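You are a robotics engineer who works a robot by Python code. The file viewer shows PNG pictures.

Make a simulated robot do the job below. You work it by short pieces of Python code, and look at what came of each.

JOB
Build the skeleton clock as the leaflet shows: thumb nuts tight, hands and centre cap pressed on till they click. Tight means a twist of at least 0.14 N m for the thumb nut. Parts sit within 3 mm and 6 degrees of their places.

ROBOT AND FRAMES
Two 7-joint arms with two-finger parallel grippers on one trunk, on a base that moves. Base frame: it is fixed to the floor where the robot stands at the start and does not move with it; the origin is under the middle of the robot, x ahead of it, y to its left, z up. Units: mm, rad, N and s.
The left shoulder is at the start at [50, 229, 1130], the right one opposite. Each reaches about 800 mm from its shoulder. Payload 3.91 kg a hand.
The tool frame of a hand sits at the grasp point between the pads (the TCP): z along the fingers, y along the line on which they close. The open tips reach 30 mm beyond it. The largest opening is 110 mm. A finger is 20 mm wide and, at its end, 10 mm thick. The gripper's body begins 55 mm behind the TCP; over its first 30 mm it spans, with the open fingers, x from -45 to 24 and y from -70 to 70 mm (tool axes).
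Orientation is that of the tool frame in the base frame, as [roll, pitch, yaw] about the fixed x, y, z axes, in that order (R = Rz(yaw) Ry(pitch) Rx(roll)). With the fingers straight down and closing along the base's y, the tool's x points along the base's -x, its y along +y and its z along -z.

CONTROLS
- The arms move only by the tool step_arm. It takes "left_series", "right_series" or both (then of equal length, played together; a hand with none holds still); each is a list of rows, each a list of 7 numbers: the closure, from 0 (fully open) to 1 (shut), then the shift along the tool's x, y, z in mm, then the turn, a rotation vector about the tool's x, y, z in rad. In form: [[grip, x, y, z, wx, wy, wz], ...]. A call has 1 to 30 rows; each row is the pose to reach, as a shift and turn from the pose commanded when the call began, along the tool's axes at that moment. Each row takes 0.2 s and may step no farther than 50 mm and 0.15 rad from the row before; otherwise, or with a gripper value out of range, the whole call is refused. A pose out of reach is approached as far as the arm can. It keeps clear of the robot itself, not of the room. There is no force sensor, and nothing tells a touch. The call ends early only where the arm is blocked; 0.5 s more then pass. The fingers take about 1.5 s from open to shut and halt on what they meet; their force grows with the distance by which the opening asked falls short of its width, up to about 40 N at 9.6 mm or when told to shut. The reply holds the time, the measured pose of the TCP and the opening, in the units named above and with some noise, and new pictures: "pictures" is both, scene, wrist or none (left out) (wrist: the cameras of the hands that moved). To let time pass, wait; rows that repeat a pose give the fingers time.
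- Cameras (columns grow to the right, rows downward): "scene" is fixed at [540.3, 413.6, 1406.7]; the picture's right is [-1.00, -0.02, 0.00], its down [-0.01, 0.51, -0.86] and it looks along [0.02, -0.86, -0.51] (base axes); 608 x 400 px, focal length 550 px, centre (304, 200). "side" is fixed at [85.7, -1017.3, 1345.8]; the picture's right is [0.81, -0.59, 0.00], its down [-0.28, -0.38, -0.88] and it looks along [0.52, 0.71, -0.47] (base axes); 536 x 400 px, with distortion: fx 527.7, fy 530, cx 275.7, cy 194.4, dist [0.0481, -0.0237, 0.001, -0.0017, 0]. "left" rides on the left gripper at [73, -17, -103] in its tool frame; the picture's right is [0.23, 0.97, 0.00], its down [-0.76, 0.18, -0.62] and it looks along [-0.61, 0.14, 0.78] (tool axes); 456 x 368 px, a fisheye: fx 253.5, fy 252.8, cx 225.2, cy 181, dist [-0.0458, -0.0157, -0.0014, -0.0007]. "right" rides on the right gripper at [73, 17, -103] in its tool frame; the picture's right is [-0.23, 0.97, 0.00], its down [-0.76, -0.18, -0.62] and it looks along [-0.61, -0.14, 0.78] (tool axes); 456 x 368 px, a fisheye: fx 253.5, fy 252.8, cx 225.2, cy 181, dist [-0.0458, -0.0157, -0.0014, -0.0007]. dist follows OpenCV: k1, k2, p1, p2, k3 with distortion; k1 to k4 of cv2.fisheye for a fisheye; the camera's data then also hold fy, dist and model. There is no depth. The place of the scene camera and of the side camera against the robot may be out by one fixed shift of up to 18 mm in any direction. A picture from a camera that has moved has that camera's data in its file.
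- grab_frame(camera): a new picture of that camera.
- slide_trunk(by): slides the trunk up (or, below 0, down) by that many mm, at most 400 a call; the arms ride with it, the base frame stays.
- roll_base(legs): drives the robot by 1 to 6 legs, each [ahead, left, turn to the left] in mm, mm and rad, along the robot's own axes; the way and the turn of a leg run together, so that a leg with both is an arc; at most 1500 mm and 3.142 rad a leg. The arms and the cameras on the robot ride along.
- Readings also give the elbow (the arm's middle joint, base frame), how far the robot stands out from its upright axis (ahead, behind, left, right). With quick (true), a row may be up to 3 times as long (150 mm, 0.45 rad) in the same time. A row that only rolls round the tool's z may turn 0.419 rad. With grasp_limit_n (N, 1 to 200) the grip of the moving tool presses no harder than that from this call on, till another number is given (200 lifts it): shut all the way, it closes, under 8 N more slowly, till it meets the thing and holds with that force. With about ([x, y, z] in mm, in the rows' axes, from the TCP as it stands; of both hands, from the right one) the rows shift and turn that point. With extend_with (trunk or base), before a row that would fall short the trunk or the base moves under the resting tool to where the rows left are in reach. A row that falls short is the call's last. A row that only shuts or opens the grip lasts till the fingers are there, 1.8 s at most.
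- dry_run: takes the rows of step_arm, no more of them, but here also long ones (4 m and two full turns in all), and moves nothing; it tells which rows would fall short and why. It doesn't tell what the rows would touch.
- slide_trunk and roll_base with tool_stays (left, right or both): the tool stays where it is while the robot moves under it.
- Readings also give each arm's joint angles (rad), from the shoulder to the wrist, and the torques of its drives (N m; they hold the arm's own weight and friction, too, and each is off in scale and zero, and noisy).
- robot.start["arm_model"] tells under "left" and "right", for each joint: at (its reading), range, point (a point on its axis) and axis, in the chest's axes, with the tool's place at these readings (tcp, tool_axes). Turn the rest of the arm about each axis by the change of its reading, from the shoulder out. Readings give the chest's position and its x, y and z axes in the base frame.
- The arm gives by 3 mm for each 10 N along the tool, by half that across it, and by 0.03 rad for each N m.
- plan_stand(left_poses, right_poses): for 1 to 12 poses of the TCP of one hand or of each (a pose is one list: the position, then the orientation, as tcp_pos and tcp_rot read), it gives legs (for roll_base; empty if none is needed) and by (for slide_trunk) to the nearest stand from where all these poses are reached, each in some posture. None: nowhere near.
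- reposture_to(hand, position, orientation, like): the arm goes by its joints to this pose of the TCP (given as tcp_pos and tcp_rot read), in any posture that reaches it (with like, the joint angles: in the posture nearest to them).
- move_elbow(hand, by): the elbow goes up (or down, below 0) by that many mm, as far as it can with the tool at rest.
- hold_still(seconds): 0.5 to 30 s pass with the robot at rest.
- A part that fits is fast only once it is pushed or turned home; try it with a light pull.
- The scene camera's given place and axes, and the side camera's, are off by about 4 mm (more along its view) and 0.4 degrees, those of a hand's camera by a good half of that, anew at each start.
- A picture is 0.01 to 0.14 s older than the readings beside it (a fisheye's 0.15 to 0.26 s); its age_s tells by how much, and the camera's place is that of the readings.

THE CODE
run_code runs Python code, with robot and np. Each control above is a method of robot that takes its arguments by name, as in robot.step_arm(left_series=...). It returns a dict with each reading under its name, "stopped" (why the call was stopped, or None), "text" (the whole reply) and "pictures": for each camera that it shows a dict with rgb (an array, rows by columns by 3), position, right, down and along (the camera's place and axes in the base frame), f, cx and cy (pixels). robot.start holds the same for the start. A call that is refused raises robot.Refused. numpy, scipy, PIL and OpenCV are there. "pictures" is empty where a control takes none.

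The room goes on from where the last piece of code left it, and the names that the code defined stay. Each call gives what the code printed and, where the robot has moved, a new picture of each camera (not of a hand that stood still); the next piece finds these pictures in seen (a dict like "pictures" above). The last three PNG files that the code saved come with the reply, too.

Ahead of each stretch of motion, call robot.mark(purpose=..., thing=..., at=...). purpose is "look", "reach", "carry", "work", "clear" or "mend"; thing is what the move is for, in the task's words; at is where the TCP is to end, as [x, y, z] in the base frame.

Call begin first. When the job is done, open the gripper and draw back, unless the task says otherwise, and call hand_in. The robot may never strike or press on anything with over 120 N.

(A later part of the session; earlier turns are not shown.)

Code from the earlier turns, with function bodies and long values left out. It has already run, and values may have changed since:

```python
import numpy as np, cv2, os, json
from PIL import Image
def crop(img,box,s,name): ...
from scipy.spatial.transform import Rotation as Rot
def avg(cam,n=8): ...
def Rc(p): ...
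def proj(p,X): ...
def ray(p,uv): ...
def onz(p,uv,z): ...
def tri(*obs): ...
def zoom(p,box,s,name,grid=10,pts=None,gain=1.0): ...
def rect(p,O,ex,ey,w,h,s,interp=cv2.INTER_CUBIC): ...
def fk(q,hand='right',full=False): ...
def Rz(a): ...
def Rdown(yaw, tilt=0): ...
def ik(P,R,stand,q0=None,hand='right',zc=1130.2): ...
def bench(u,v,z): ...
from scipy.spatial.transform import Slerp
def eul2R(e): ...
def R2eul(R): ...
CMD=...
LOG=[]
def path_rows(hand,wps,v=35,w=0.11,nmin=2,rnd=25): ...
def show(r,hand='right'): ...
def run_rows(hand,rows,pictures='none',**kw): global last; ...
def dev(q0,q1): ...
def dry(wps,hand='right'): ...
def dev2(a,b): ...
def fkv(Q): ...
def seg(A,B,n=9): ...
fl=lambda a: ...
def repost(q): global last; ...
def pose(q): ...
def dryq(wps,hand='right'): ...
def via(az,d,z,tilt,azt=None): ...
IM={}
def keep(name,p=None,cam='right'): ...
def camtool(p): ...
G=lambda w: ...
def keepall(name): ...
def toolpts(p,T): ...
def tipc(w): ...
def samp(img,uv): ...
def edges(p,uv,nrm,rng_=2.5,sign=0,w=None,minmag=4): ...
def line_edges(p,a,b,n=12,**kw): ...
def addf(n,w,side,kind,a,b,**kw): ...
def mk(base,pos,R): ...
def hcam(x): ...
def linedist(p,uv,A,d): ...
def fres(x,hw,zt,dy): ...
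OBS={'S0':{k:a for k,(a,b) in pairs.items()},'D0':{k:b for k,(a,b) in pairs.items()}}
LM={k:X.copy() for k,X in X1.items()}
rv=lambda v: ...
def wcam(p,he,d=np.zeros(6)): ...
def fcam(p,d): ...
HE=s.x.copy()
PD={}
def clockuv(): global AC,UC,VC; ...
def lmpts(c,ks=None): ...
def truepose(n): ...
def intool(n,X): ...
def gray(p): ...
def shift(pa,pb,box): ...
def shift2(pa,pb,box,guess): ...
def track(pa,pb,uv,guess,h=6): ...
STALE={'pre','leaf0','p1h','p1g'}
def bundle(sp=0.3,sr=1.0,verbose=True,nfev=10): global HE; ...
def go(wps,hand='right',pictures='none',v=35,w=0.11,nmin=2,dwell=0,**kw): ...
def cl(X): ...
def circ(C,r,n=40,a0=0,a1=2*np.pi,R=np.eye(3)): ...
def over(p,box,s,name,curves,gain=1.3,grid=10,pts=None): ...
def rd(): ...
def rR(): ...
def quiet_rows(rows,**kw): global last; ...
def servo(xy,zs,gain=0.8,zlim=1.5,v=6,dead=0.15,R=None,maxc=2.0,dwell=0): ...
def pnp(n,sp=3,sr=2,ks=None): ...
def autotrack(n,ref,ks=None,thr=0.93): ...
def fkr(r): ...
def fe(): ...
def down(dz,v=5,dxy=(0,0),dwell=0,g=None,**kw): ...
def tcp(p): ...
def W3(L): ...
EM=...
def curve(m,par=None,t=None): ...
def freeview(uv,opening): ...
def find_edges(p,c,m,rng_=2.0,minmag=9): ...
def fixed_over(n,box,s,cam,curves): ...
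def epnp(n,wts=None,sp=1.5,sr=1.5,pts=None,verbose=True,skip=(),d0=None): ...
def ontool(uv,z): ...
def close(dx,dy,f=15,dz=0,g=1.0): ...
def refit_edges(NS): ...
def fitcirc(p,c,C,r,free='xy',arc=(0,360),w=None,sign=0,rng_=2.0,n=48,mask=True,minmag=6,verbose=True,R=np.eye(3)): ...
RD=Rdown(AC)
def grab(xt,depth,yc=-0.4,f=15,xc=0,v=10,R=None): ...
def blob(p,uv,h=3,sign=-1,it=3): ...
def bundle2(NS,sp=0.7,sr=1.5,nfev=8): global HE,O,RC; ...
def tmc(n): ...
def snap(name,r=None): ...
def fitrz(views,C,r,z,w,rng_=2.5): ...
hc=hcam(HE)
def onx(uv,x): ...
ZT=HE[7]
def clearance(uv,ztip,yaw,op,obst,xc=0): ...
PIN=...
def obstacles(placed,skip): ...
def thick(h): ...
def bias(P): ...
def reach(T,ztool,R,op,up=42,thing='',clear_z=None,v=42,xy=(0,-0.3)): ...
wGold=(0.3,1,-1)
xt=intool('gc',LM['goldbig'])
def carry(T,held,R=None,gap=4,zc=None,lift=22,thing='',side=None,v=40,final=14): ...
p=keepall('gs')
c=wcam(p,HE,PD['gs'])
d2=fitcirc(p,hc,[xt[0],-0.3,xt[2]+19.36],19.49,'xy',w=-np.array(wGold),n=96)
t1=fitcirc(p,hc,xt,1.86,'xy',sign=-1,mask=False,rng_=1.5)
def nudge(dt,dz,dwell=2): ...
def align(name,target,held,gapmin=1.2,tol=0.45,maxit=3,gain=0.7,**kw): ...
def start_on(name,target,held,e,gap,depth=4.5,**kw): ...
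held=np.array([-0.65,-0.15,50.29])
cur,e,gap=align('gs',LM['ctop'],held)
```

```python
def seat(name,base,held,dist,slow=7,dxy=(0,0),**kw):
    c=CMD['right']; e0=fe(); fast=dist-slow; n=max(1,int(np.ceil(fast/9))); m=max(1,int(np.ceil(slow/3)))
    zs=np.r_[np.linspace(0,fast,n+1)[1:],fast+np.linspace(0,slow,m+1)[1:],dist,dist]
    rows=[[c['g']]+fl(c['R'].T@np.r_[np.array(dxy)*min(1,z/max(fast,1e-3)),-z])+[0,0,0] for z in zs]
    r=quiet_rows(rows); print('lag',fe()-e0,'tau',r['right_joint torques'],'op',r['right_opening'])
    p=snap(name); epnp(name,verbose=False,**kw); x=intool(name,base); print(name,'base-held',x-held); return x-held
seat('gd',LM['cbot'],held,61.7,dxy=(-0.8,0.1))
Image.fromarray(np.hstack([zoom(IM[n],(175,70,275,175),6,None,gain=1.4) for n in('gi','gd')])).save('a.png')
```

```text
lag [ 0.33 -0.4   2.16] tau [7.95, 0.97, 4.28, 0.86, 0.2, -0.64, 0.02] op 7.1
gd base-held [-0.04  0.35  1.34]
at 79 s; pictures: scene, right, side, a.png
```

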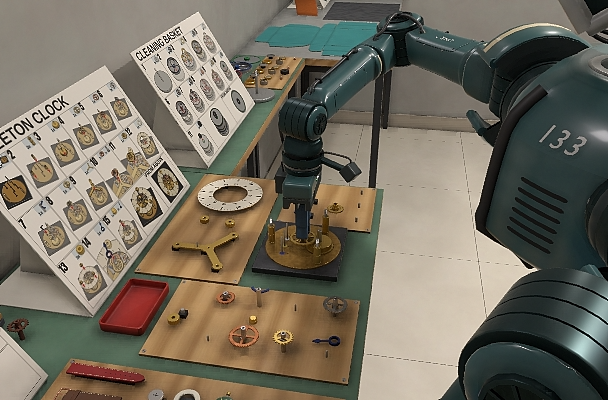

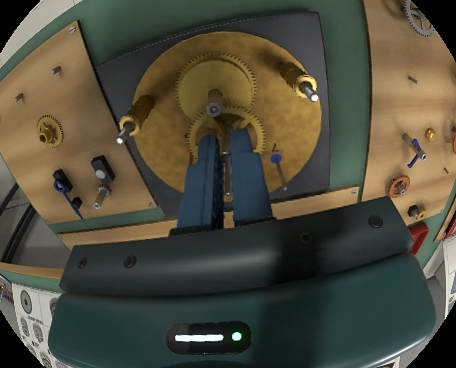

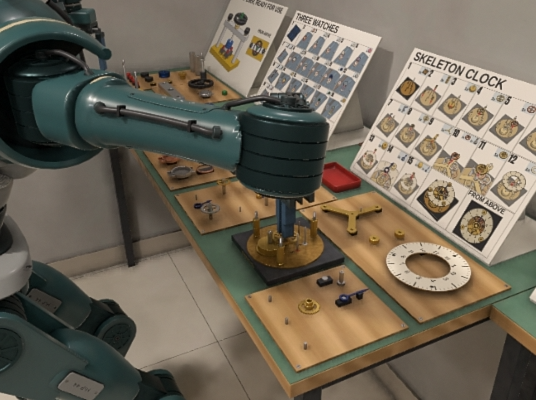

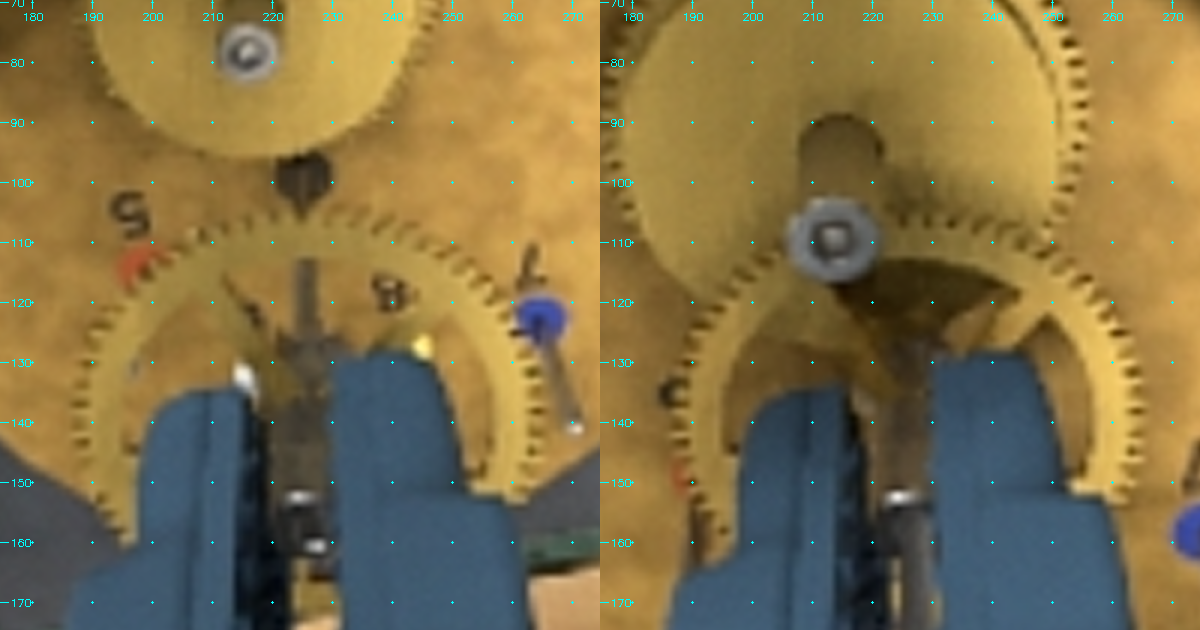

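```python
robot.mark(purpose='clear',thing='large gold wheel',at=fl(CMD['right']['P']+[0,0,50]))
r=run_rows('right',[[G(18),0,0,0,0,0,0]])
p=snap('gr'); epnp('gr'); print(intool('gr',LM['cbot'])-held)
for n in('gd','gr'):
    p=IM[n]; c=wcam(p,HE,PD[n]); B=LM['cbot']
    x=fitcirc(p,c,B+[0,0,16],19.49,'z',w=-np.array(wGold),n=96,minmag=4); print(n,'gold rim height',x[2]-B[2],'(on the board: %.2f)'%(LM['goldbig'][2]-19.36-LM['screwB'][2]))
    x=fitcirc(p,c,LM['barrelpin']+[0,0,12],21.87,'xyz',w=(0.5,0.7,-0.3),n=96,minmag=4); print('barrel drum',cl(x[:3]),'(on the board: %.2f)'%(LM['barrel'][2]-22.9-LM['screwB'][2]))
Image.fromarray(np.hstack([zoom(IM[n],(175,70,275,175),6,None,gain=1.4) for n in('gd','gr')])).save('a.png')
```

```text
t 79.7 stopped None tcp [ 557.6 -404.7  867.8] err [ 0.91 -1.24  0.37] rot err mrad [ 1.07 -3.22  1.6 ] open 17.9
   q [1.576, 1.171, -1.829, 2.128, 1.433, -1.351, 1.138] tau [9.62, 0.04, 5.66, 1.16, 0.03, -0.05, 0.04] chest [187.8, -128.7, 1128.9]
gr d [ 0.2  -0.09 -0.77  0.48  0.15  0.36] sd [0.07 0.07 0.08] rim:83/-0.0/0.1 Cnear:20/0.1/0.1 Cfar:32/0.0/0.1 Cleft:13/-0.3/0.3 Cright:20/-0.0/0.1 Aright:37/0.0/0.4 Aleft:8/0.0/0.0 Afar:8/-0.1/0.1 Bnear:40/0.5/0.7
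[-1.09  1.49  0.13]
circle [ 559.9  -403.67  833.62   19.49] n 26 mad 0.29
gd gold rim height 17.00504132124661 (on the board: 15.47)
circle [ 530.44 -399.22  827.95   21.87] n 79 mad 0.21
barrel drum [-29.79  -0.56  11.34] (on the board: 11.93)
circle [ 559.9  -403.67  832.54   19.49] n 24 mad 0.21
gr gold rim height 15.925346007937264 (on the board: 15.47)
circle [ 530.37 -399.14  828.08   21.87] n 71 mad 0.22
barrel drum [-29.87  -0.49  11.46] (on the board: 11.93)
at 80 s; pictures: scene, right, side, a.png
```

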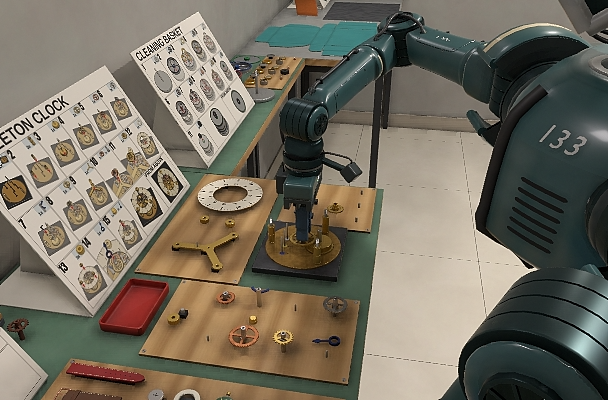

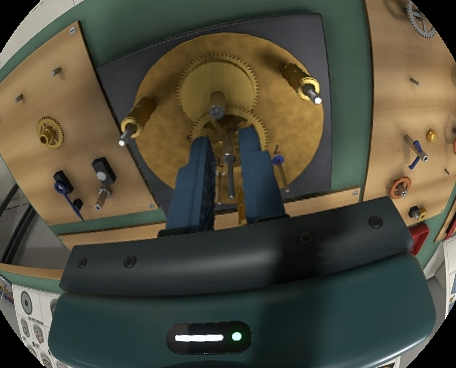

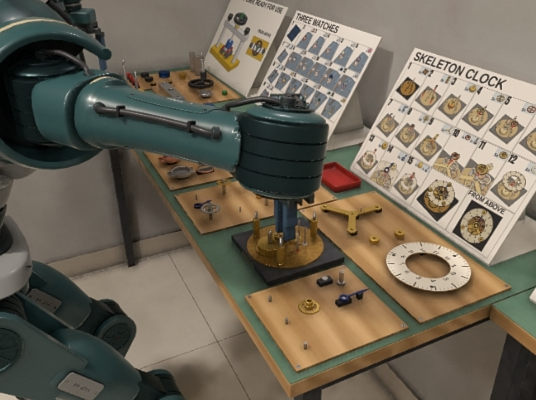

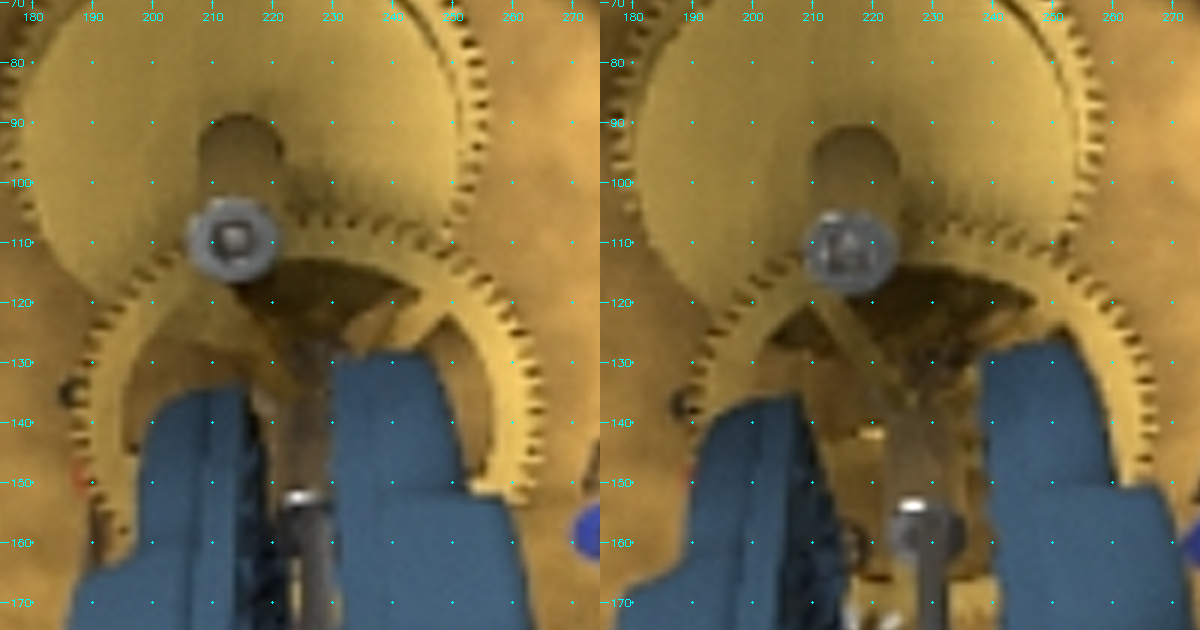

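```python
for n in('gd','gi','bi'): STALE.add(n)
r=reach(LM['redbig'],ZT-10,RD,22,up=48,thing='large red wheel',clear_z=928)
```

```text
t 82.8 stopped None tcp [ 639.9 -168.3  857.6] err [ 0.46 -0.19 -0.21] rot err mrad [ 1.07 -3.22  1.6 ] open 21.8
   q [1.527, 0.346, -1.77, 1.613, 1.517, -1.356, 1.447] tau [15.01, 0.03, 6.6, 1.2, 0.01, 0.04, 0.02] chest [187.8, -128.6, 1129.1]
at 83 s; pictures: scene, right, side
```

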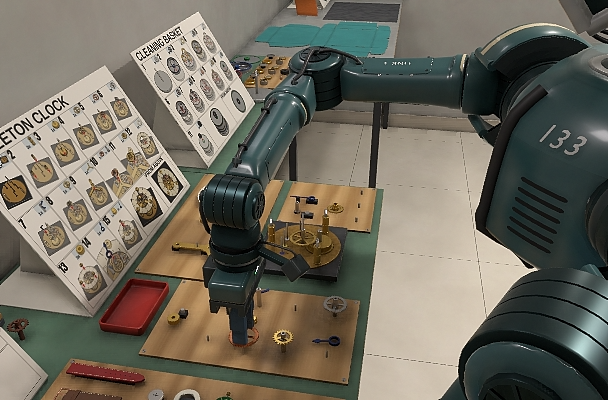

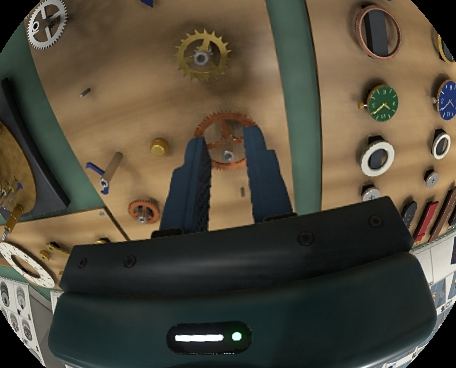

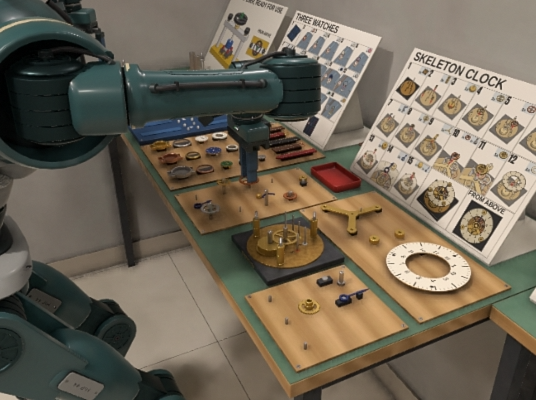

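```python
def meas_wheel(n,key,dz,rin,w,box=(170,90,285,190)):
    p=IM[n]; xt=intool(n,LM[key]); print('model',xt,'tmc',tmc(n))
    t1=fitcirc(p,hc,xt,1.86,'xy',sign=-1,mask=False,rng_=2)
    d2=fitcirc(p,hc,np.r_[t1[:2],xt[2]+dz],rin,'r',w=-np.array(w),n=96,rng_=3); d2=fitcirc(p,hc,d2[:3],d2[3],'xyr',w=-np.array(w),n=96)
    over(p,box,8,'a.png',[proj(hc,circ(x[:3],x[3],48)) for x in(t1,d2)],gain=1.3); return xt,t1,d2
p=keepall('rg'); epnp('rg'); wRed=(1,-1,0)
xt,t1,d2=meas_wheel('rg','redbig',16.0,17.2,wRed)
```

```text
rg d [-0.74 -0.4   0.28  1.54  0.74  0.26] sd [0.33 0.21 0.26] rim:47/0.1/0.2 Aright:44/0.9/0.9 Aleft:30/-0.1/0.1 Bnear:35/-0.3/0.7 Bleft:6/-0.9/0.9
model [-0.75  1.05 18.56] tmc [-0.28 -0.59  0.07]
circle [-1.58  0.53 18.56  1.86] n 48 mad 0.11
circle [-1.58  0.53 34.56 16.28] n 25 mad 0.19
circle [-1.68  0.28 34.56 16.3 ] n 25 mad 0.1
at 83 s; pictures: a.png
```

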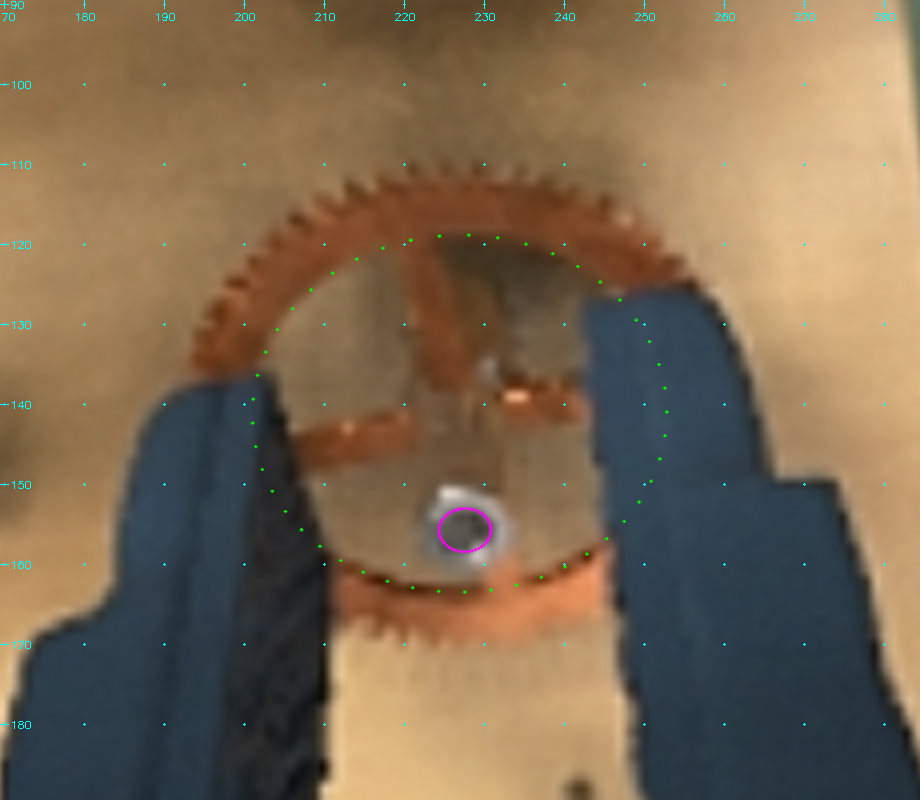

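```python
def holepts(n,keys,r=1.86):
    p=IM[n]; c=wcam(p,HE,PD[n]); o={}
    for k in keys:
        a=proj(c,LM[k])
        if not freeview(a,p['reading']['right_opening'])[0]: continue
        try: x=fitcirc(p,c,LM[k],r,'xy',sign=-1,mask=False,rng_=2,verbose=False,n=24)
        except Exception: continue
        b=proj(c,x[:3])[0]
        if np.abs(b-a[0]).max()<2.5: o[k]=tuple(b)
    print({k:np.round(np.array(v)-proj(c,LM[k])[0],1).tolist() for k,v in o.items()}); return o
o=holepts('rg',['grey','yellowesc','pallet','redsmall','redbig']); epnp('rg',pts=o); print(intool('rg',LM['redbig'])); OBS['rg']=o
OBS['gg']=holepts('gg',['grey','yellowesc','pallet','redbig','goldbig'])
zoom(IM['rg'],(30,0,330,230),4.5,'a.png',pts=lmpts(wcam(IM['rg'],HE,PD['rg'])),gain=1.4);
```

```text
{'grey': [-1.3, 1.0], 'yellowesc': [-0.3, 0.5], 'pallet': [-0.6, 1.2], 'redsmall': [-0.2, 1.0], 'redbig': [-0.6, 1.4]}
rg d [-0.9  -0.02 -0.57 -2.02  1.11  0.29] sd [0.12 0.09 0.19] rim:48/0.2/0.3 Aright:44/0.5/0.5 Aleft:30/-0.1/0.1 Bnear:35/-0.3/0.6 Bleft:5/-0.6/0.6
[-0.97  0.77 17.72]
{'grey': [-0.8, 0.3], 'yellowesc': [0.3, 0.2], 'goldbig': [-1.0, 0.5]}
at 83 s; pictures: a.png
```

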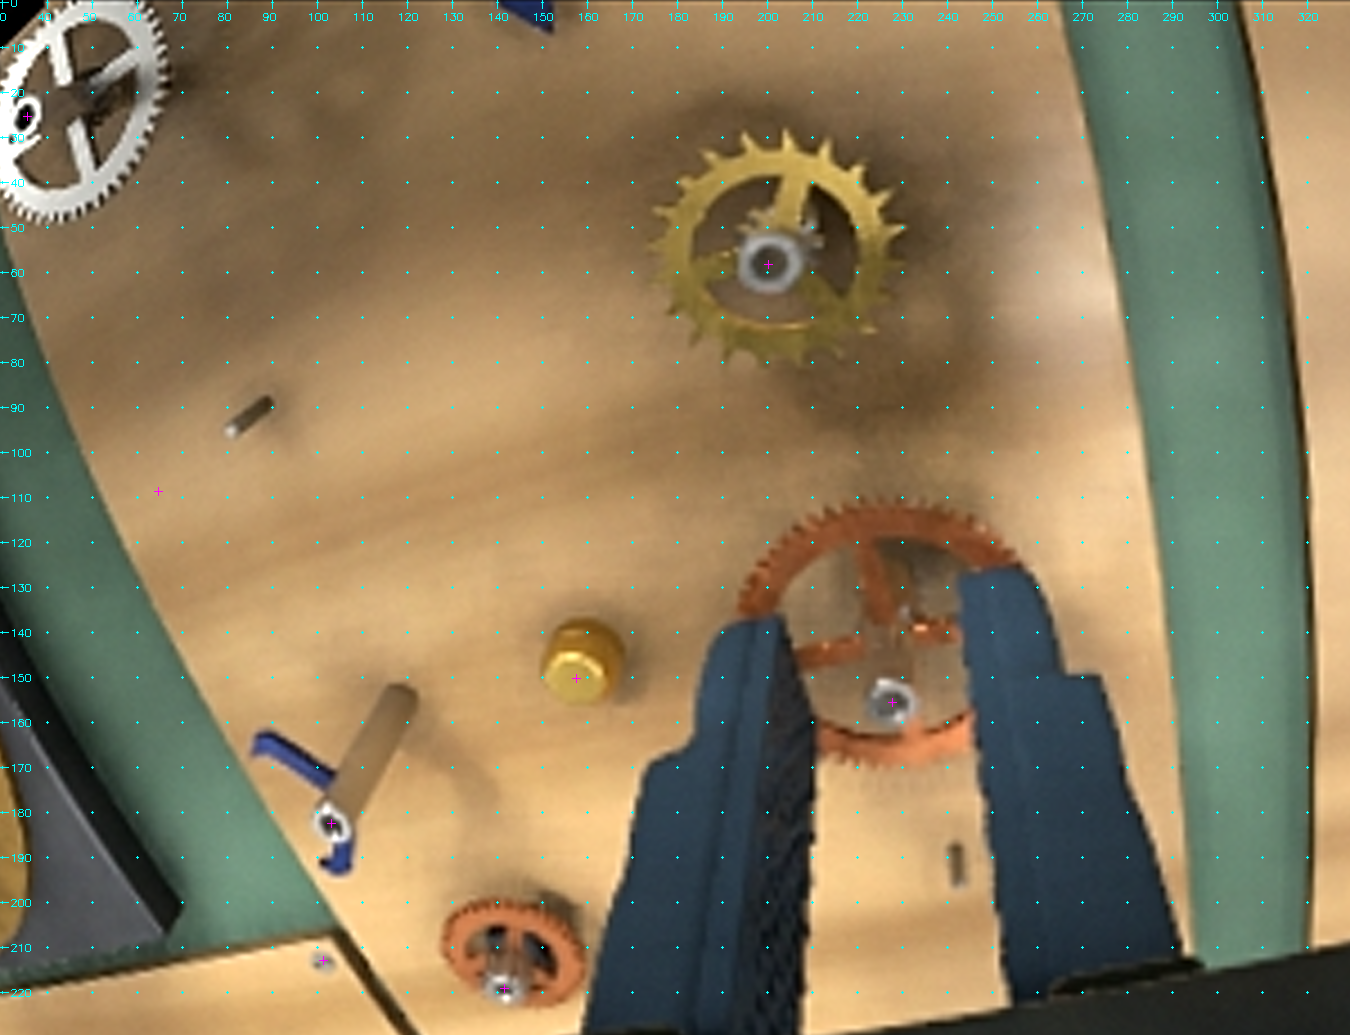

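```python
close(-0.3,0.7,dz=1.5)
p=snap('rc'); epnp('rc',verbose=False); o=holepts('rc',['grey','yellowesc','pallet','redsmall']); epnp('rc',pts=o); xt=intool('rc',LM['redbig']); print(xt)
d2=fitcirc(p,hc,[xt[0],-0.3,xt[2]+16.0],16.3,'xy',w=-np.array(wRed),n=96)
held=np.array([d2[0],d2[1],xt[2]+35]); print(held)
sd=LM['red']-LM['cbot']; sd[2]=0; sd*=3/np.linalg.norm(sd)
r=carry(LM['redtop'],held,gap=4,thing='large red wheel onto pin 5',zc=946,side=sd)
```

```text
t 84.4 stopped None tcp [ 639.7 -167.6  856.9] err [-0.15 -0.13  0.59] rot err mrad [ 1.07 -3.22  1.6 ] open 6.2
   q [1.524, 0.344, -1.772, 1.613, 1.513, -1.354, 1.447] tau [14.71, 0.22, 6.58, 0.59, 0.04, 0.01, 0.03] chest [187.8, -128.7, 1129.1]
{'grey': [-1.4, 1.0], 'yellowesc': [0.0, 0.3], 'pallet': [-0.6, 1.1], 'redsmall': [-0.1, 1.1]}
rc d [-0.14 -0.38 -1.23 -1.51  0.85  0.25] sd [0.13 0.11 0.21] rim:46/0.3/0.3 Aright:42/0.5/0.5 Aleft:34/-0.2/0.2 Bnear:33/-0.4/0.6 Bleft:7/-0.9/0.9
[-0.48  0.34 16.36]
circle [-0.94 -0.52 32.36 16.3 ] n 10 mad 0.14
[-0.94 -0.52 51.36]
t 88.1 stopped None tcp [ 563.  -431.3  908.1] err [ 0.25 -0.87  1.15] rot err mrad [ 1.07 -3.22  1.6 ] open 6.3
   q [1.604, 1.25, -1.738, 2.11, 1.506, -1.445, 1.031] tau [9.36, 0.34, 6.09, 0.92, 0.04, 0.0, 0.02] chest [186.4, -127.4, 1135.0]
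at 88 s; pictures: scene, right, side
```

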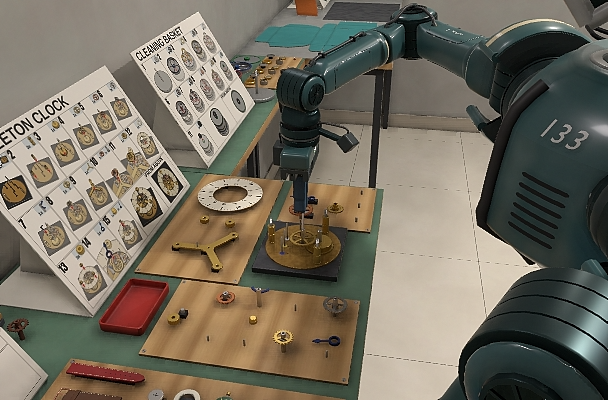

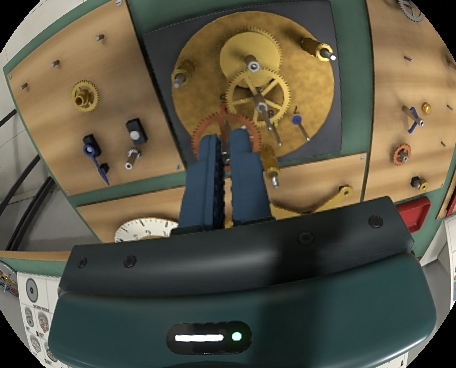

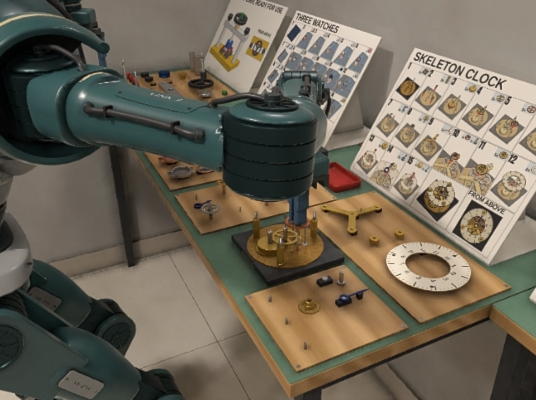

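```python
p=keepall('rs'); epnp('rs'); c=wcam(p,HE,PD['rs']); print('pin',intool('rs',LM['redtop']),'held',held,tmc('rs'))
d2=fitcirc(p,hc,[xt[0],-0.3,xt[2]+16.0],16.3,'xy',w=-np.array(wRed),n=96)
over(p,(160,35,320,185),7,'a.png',[proj(hc,circ(d2[:3],d2[3],48)),proj(c,curve(EM['rim'])[1])],gain=1.4,pts=lmpts(c));
```

```text
rs d [ 0.49 -0.48 -0.74  0.05 -0.26  0.46] sd [0.13 0.11 0.1 ] rim:92/-0.0/0.1 Cnear:29/0.1/0.1 Cfar:31/-0.0/0.1 Cleft:22/0.1/0.1 Cright:35/0.2/0.2 Aright:46/-0.3/0.3 Aleft:11/0.1/0.1 Afar:19/-0.0/0.1 Bnear:48/0.4/0.4 Bleft:13/0.0/0.1
pin [-1.02  0.18 56.21] held [-0.94 -0.52 51.36] [ 0.74 -1.35  0.41]
circle [-1.12 -0.12 32.36 16.3 ] n 4 mad 0.11
at 88 s; pictures: a.png
```

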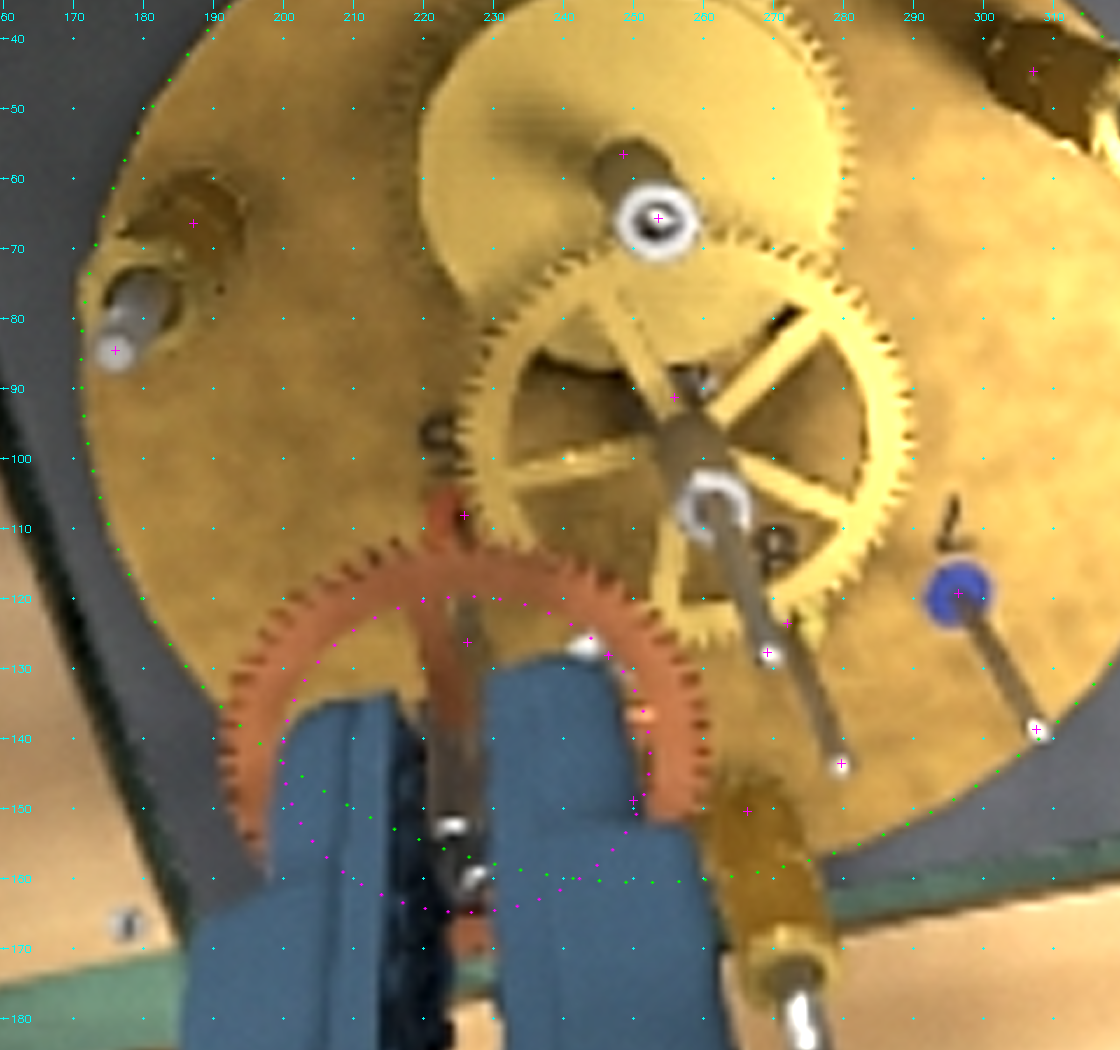

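```python
held=np.array([-0.85,-0.2,51.36]); x=intool('rs',LM['redtop']); e=x[:2]-held[:2]-[0.2,0]; gap=x[2]-held[2]
def heldshift(na,nb,box):
    return shift(IM[na],IM[nb],box)
d=start_on('ri',LM['redtop'],held,e*1.4,gap); STALE.add('ri')
print(heldshift('rs','ri',(219,145,231,165)))
Image.fromarray(np.hstack([zoom(IM[n],(180,95,270,175),7,None,gain=1.4) for n in('rs','ri')])).save('a.png')
```

```text
down 9.3 fk [ 563.79 -429.77  897.69] lag [ 0.37  0.58 -0.9 ] fk-cmd [0.74 0.43 0.09] op 6.3 tau [9.1, 0.25, 6.28, 0.86, 0.07, 0.15, 0.03] 
ri pin-held [ 0.46 -0.37 -4.96]
(array([-0.02,  0.15]), 0.8790429633413801)
at 90 s; pictures: scene, right, side, a.png
```

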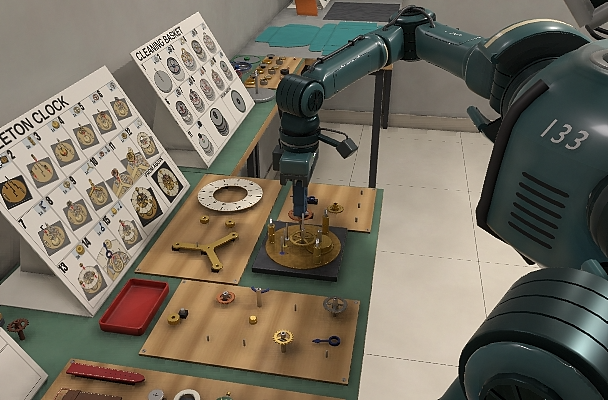

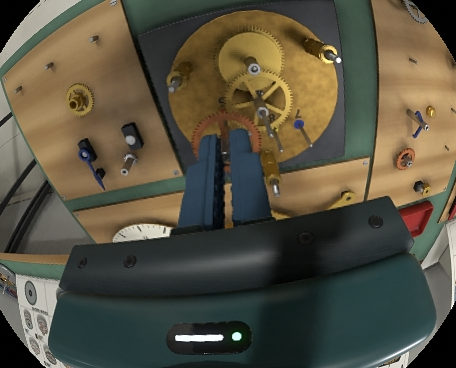

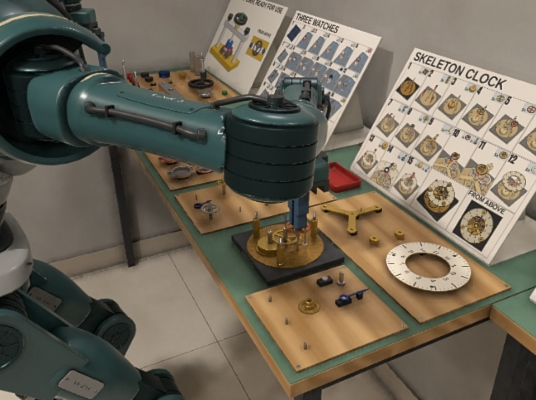

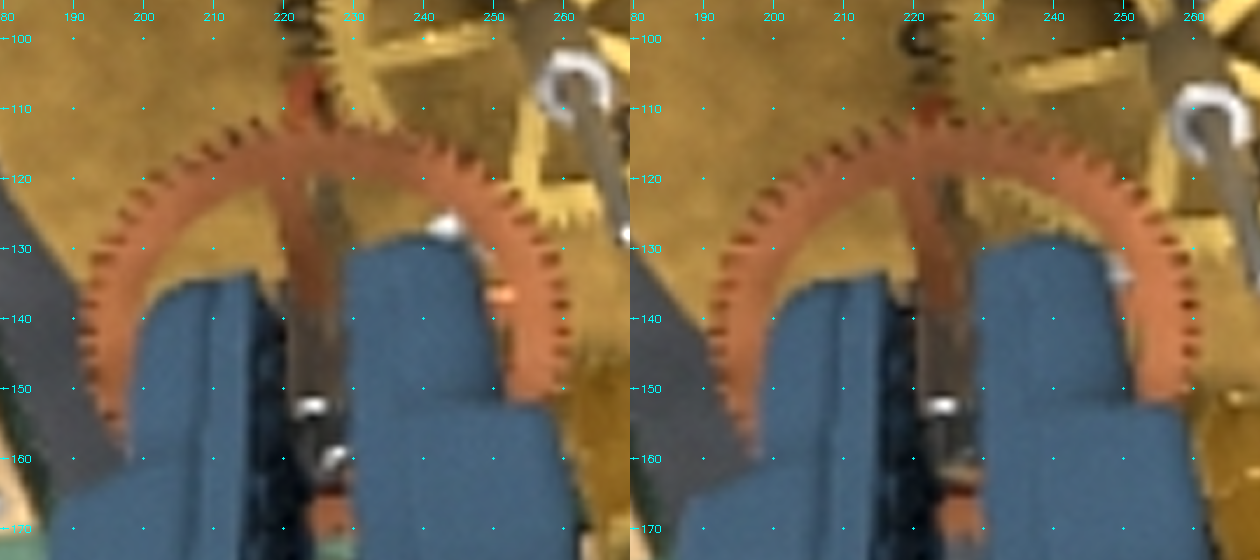

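```python
d=seat('rd',LM['red'],held,29.8,dxy=(-0.5,0.0)); STALE.add('rd')
print(heldshift('rs','rd',(219,145,231,165)))
if d[2]<1.5:
    robot.mark(purpose='clear',thing='large red wheel',at=fl(CMD['right']['P']+[0,0,50]))
    r=run_rows('right',[[G(12.5),0,0,0,0,0,0]])
    p=snap('rr'); epnp('rr'); c=wcam(p,HE,PD['rr']); B=LM['red']
    x=fitcirc(p,c,B+[0,0,19],16.3,'z',w=-np.array(wRed),n=96,minmag=4,mask=False,arc=(100,240)); print('red rim height',x[2]-B[2],'(on the board: %.2f)'%(LM['redbig'][2]-16-LM['screwB'][2]))
    Image.fromarray(np.hstack([zoom(IM[n],(180,90,280,180),6,None,gain=1.4) for n in('rd','rr')])).save('a.png')
```

```text
lag [ 0.29 -0.44  1.03] tau [8.53, 0.77, 5.54, 1.6, 0.08, 0.03, -0.02] op 6.3
rd base-held [0.26 0.14 0.09]
(array([-0.12,  0.09]), 0.8382624635105616)
t 91.9 stopped None tcp [ 563.7 -431.   868.2] err [ 1.15 -0.79  0.4 ] rot err mrad [ 1.07 -3.22  1.6 ] open 12.0
   q [1.517, 1.229, -1.773, 2.082, 1.426, -1.356, 1.038] tau [9.06, 0.63, 6.3, 1.13, 0.01, 0.02, -0.01] chest [186.4, -127.4, 1135.0]
rr d [ 0.18 -0.61 -0.2  -0.11 -0.21  0.8 ] sd [0.08 0.08 0.08] rim:81/-0.0/0.1 plinthL:3/-0.1/0.2 Cnear:21/0.2/0.2 Cfar:30/0.0/0.1 Cleft:11/-0.0/0.3 Cright:23/0.0/0.1 Aright:33/-0.5/0.6 Afar:16/-0.1/0.1 Bnear:32/0.6/0.7 Bleft:4/0.2/0.2
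circle [ 564.71 -431.69  836.39   16.3 ] n 61 mad 0.3
red rim height 19.76303396814717 (on the board: 18.82)
at 92 s; pictures: scene, right, side, a.png
```

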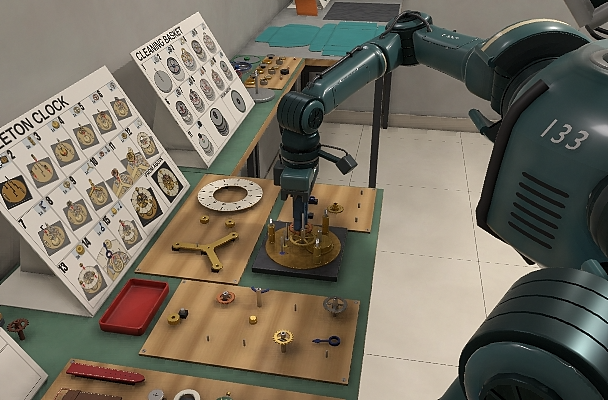

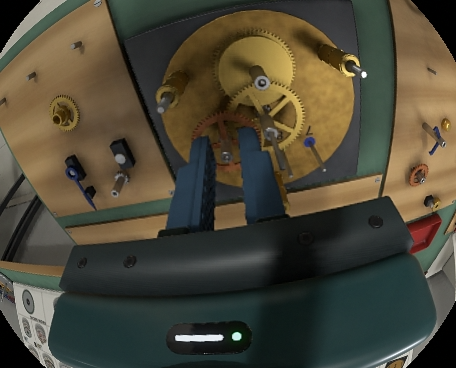

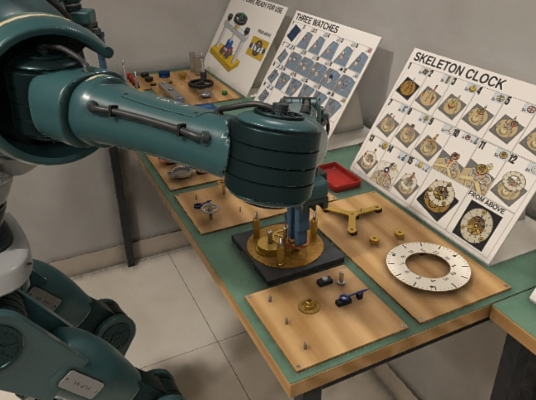

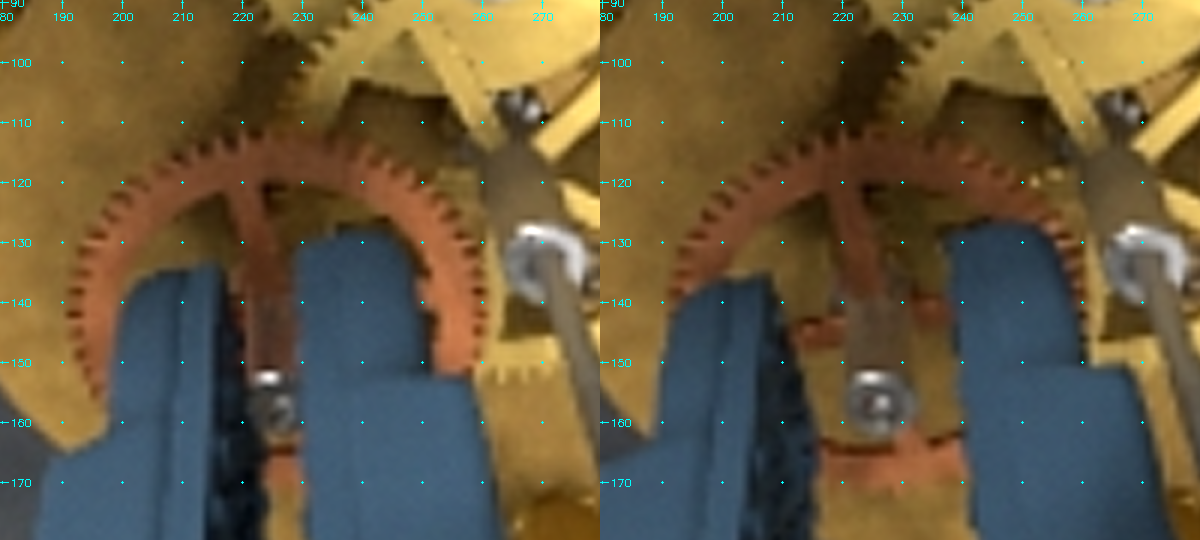

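```python
print([(l[4]['clock'],l[4]['right_opening']) for l in LOG[-14:]])
def obstacles(placed,skip):
    o=[]
    for k,uv in PIN.items():
        if k==skip: continue
        if k.startswith('stud'): o+=[(*uv,6,35.3,k),(*uv,2.3,51,k+'top')]
        else:
            o.append((*uv,(3.7 if k in('c','barrelpin') else 3.2) if k in placed else 1.3,34.8,k))
            if k=='c': o.append((*uv,1.5,67,'ctop'))
    return o
placed=['barrelpin','c','red']
for k,dep in(('white',8),('blue',5.5),('yellow',5.5)):
    print(k,[(y,round(float(clearance(PIN[k],34.7-dep,np.radians(y),19,obstacles(placed,k))[0]),1)) for y in range(-90,91,10)]); placed.append(k)
print('yellow, shifted grasp',[(y,xc,round(float(clearance(PIN['yellow'],29.2,np.radians(y),19,obstacles(placed[:-1],'yellow'),xc)[0]),1)) for y in (-90,-70,-60,60,70,80,90) for xc in(-3,0,3)])
```

```text
[(70.5, 7.1), (73.4, 7.1), (74.1, 7.1), (74.8, 7.1), (75.5, 7.1), (76.6, 7.1), (79.1, 7.1), (79.7, 17.9), (82.8, 21.8), (84.4, 6.2), (88.1, 6.3), (89.6, 6.3), (91.3, 6.3), (91.9, 12.0)]
white [(-90, 0.4), (-80, 0.8), (-70, 2.0), (-60, 2.4), (-50, 2.1), (-40, 0.9), (-30, -0.2), (-20, -0.1), (-10, 0.9), (0, 1.2), (10, 0.8), (20, -0.2), (30, 0.1), (40, 3.3), (50, 6.1), (60, 8.3), (70, 5.9), (80, 2.8), (90, 0.4)]
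blue [(-90, 13.9), (-80, 11.7), (-70, 9.5), (-60, 7.7), (-50, 5.5), (-40, 2.8), (-30, -0.3), (-20, -0.7), (-10, 0.3), (0, 0.6), (10, 0.3), (20, -0.7), (30, -0.4), (40, 2.8), (50, 5.5), (60, 7.7), (70, 9.5), (80, 11.6), (90, 13.9)]
yellow [(-90, 0.1), (-80, -0.7), (-70, 1.4), (-60, 4.7), (-50, 3.6), (-40, 0.9), (-30, -2.2), (-20, -2.6), (-10, -1.6), (0, -1.3), (10, -1.6), (20, -2.6), (30, -2.3), (40, -0.4), (50, -0.3), (60, 1.1), (70, 1.6), (80, 1.3), (90, 0.1)]
yellow, shifted grasp [(-90, -3, 0.4), (-90, 0, 0.1), (-90, 3, 0.1), (-70, -3, 4.4), (-70, 0, 1.4), (-70, 3, -1.5), (-60, -3, 2.8), (-60, 0, 4.7), (-60, 3, 1.7), (60, -3, 1.1), (60, 0, 1.1), (60, 3, 1.1), (70, -3, 1.6), (70, 0, 1.6), (70, 3, 1.6), (80, -3, 1.3), (80, 0, 1.3), (80, 3, 1.3), (90, -3, 0.1), (90, 0, 0.1), (90, 3, 0.4)]
at 92 s; pictures: none, as the robot has not moved
```

```python
Rg=Rdown(AC+np.radians(58))
r=reach(LM['grey'],ZT-6,Rg,22,up=48,thing='grey wheel',clear_z=928)
```

```text
t 95.6 stopped None tcp [ 509.5 -231.9  861.7] err [ 2.82  0.41 -0.12] rot err mrad [1.81 0.53 1.94] open 22.3
   q [1.546, 0.635, -1.827, 2.217, 1.388, -1.368, 0.759] tau [11.81, 0.69, 5.7, 1.54, 0.05, -0.02, -0.01] chest [187.1, -128.1, 1126.9]
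at 96 s; pictures: scene, right, side
```

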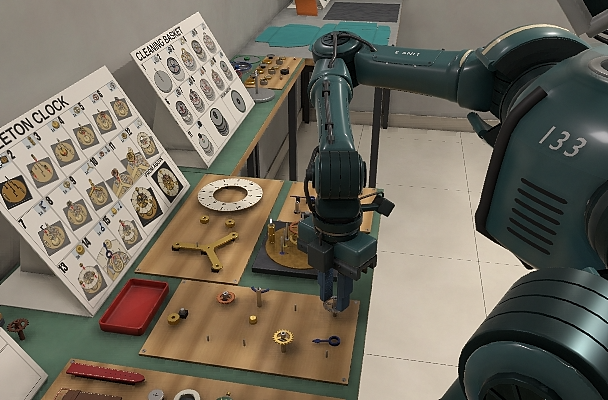

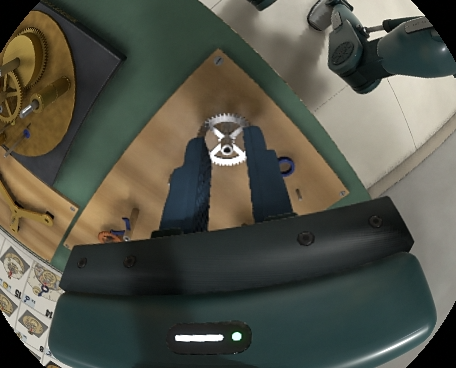

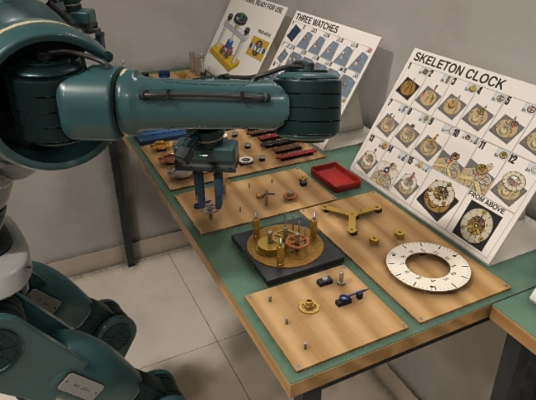

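```python
p=keepall('wg'); epnp('wg'); o=holepts('wg',['grey','yellowesc','pallet','redsmall']); epnp('wg',pts=o); OBS['wg']=o
wGrey=(-0.6,0,1)
xt,t1,d2=meas_wheel('wg','grey',10.95,13.3,wGrey)
zoom(p,(150,0,456,230),4.2,'b.png',pts=lmpts(wcam(p,HE,PD['wg'])),gain=1.4);
```

```text
wg d [-1.03 -1.12 -0.58  0.73  0.34  0.17] sd [0.15 0.14 0.33] rim:59/-0.0/0.1 Aright:58/-0.3/0.3 Anear:33/0.1/0.2 Bnear:14/-0.2/0.2 Bleft:36/-0.3/0.3
{'grey': [-1.0, 0.2]}
wg d [-1.39 -1.   -0.31 -0.    0.99  0.93] sd [0.16 0.11 0.25] rim:59/0.0/0.1 Aright:58/-0.3/0.3 Anear:33/0.6/0.6 Bnear:15/-0.3/0.3 Bleft:36/-0.2/0.2
model [ 0.47  0.71 22.07] tmc [ 1.43 -0.59 -0.43]
circle [ 0.44  0.43 22.07  1.86] n 48 mad 0.1
circle [ 0.44  0.43 33.02 13.45] n 36 mad 0.1
circle [ 0.47  0.28 33.02 13.44] n 38 mad 0.11
at 96 s; pictures: a.png, b.png
```

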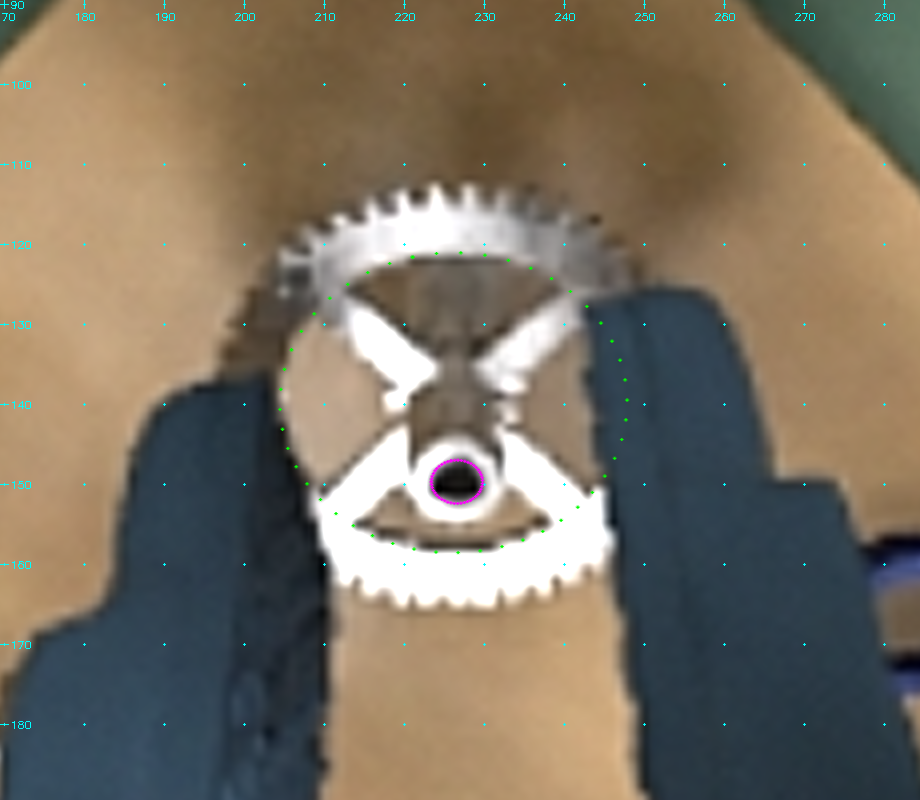

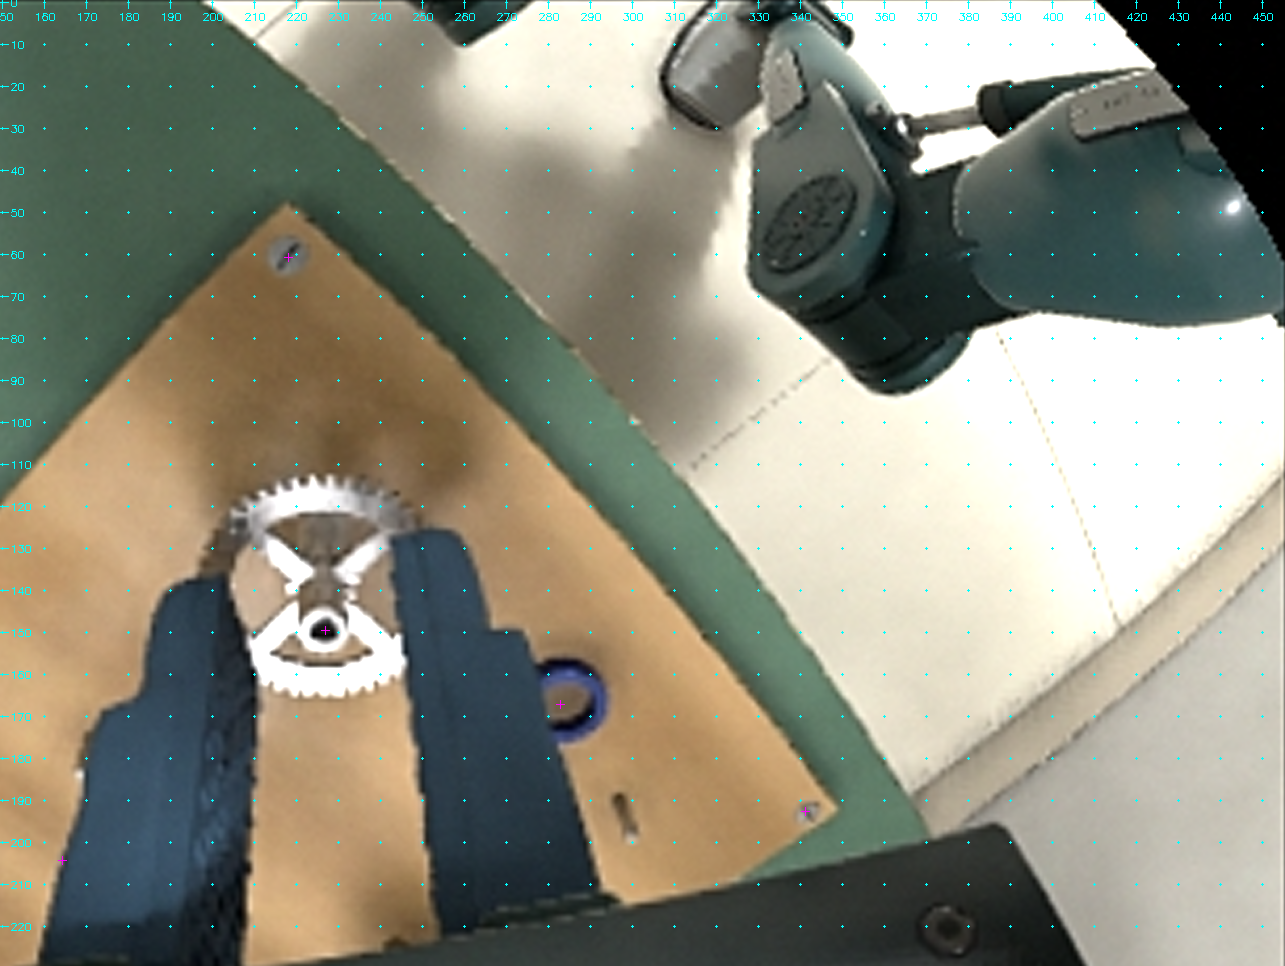

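```python
OBS['wg'].update(screwA_nearR=(218,60.3),screwA_nearL=(342,193),hourhand=(283.5,166))
close(0.0,0.45,dz=2.2)
p=snap('wc'); epnp('wc',d0=PD['wg']+np.r_[tcp(IM['wg'])[0]-IM['wg']['cmd']['P']-(tcp(p)[0]-p['cmd']['P']),0,0,0],verbose=False)
c=wcam(p,HE,PD['wc']); ca=wcam(IM['wg'],HE,PD['wg']); o={}
for k in('screwA_nearR','screwA_nearL'):
    uv=np.array(OBS['wg'][k]); q,cc=track(IM['wg'],p,uv,uv+proj(c,LM[k])[0]-proj(ca,LM[k])[0]); o[k]=tuple(q); print(k,q,cc)
epnp('wc',pts=o); xt=intool('wc',LM['grey']); print(xt)
d2=fitcirc(p,hc,[xt[0],-0.2,xt[2]+10.95],13.44,'xy',w=-np.array(wGrey),n=96); t1=fitcirc(p,hc,[xt[0],-0.2,xt[2]],1.86,'xy',sign=-1,mask=False,rng_=1.5)
held=np.array([d2[0],-0.2,xt[2]+35]); print(held)
r=carry(LM['whitetop'],held,gap=4,thing='grey wheel onto pin 6',zc=948)
```

```text
t 97.2 stopped None tcp [ 507.2 -233.2  858.5] err [ 0.86 -1.18 -1.12] rot err mrad [ 0.35 -1.11  1.94] open 6.1
   q [1.539, 0.635, -1.833, 2.218, 1.379, -1.365, 0.763] tau [11.52, 0.02, 5.39, 1.57, 0.0, 0.01, 0.02] chest [187.1, -128.1, 1126.9]
screwA_nearR [217.16  62.33] 0.8820950366924334
screwA_nearL [342.01 195.68] 0.9559897537656739
wc d [ 0.11  0.23 -0.08  0.3   1.18 -0.07] sd [0.12 0.11 0.19] rim:58/0.0/0.1 Aright:58/-0.3/0.3 Anear:33/0.2/0.3 Bnear:14/-0.4/0.4 Bleft:36/-0.2/0.2
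[-0.11  0.21 19.09]
circle [-0.06  0.4  30.04 13.44] n 10 mad 0.1
circle [ 0.18 -0.29 19.09  1.86] n 35 mad 0.2
[-0.06 -0.2  54.09]
t 100.5 stopped None tcp [ 589.9 -421.2  910.2] err [2.51 0.72 1.07] rot err mrad [-1.14  0.22  1.94] open 6.6
   q [1.644, 1.162, -1.756, 2.019, 1.545, -1.452, 0.012] tau [10.51, 0.41, 6.64, 0.75, 0.09, -0.14, -0.06] chest [186.1, -127.3, 1128.4]
at 101 s; pictures: scene, right, side
```

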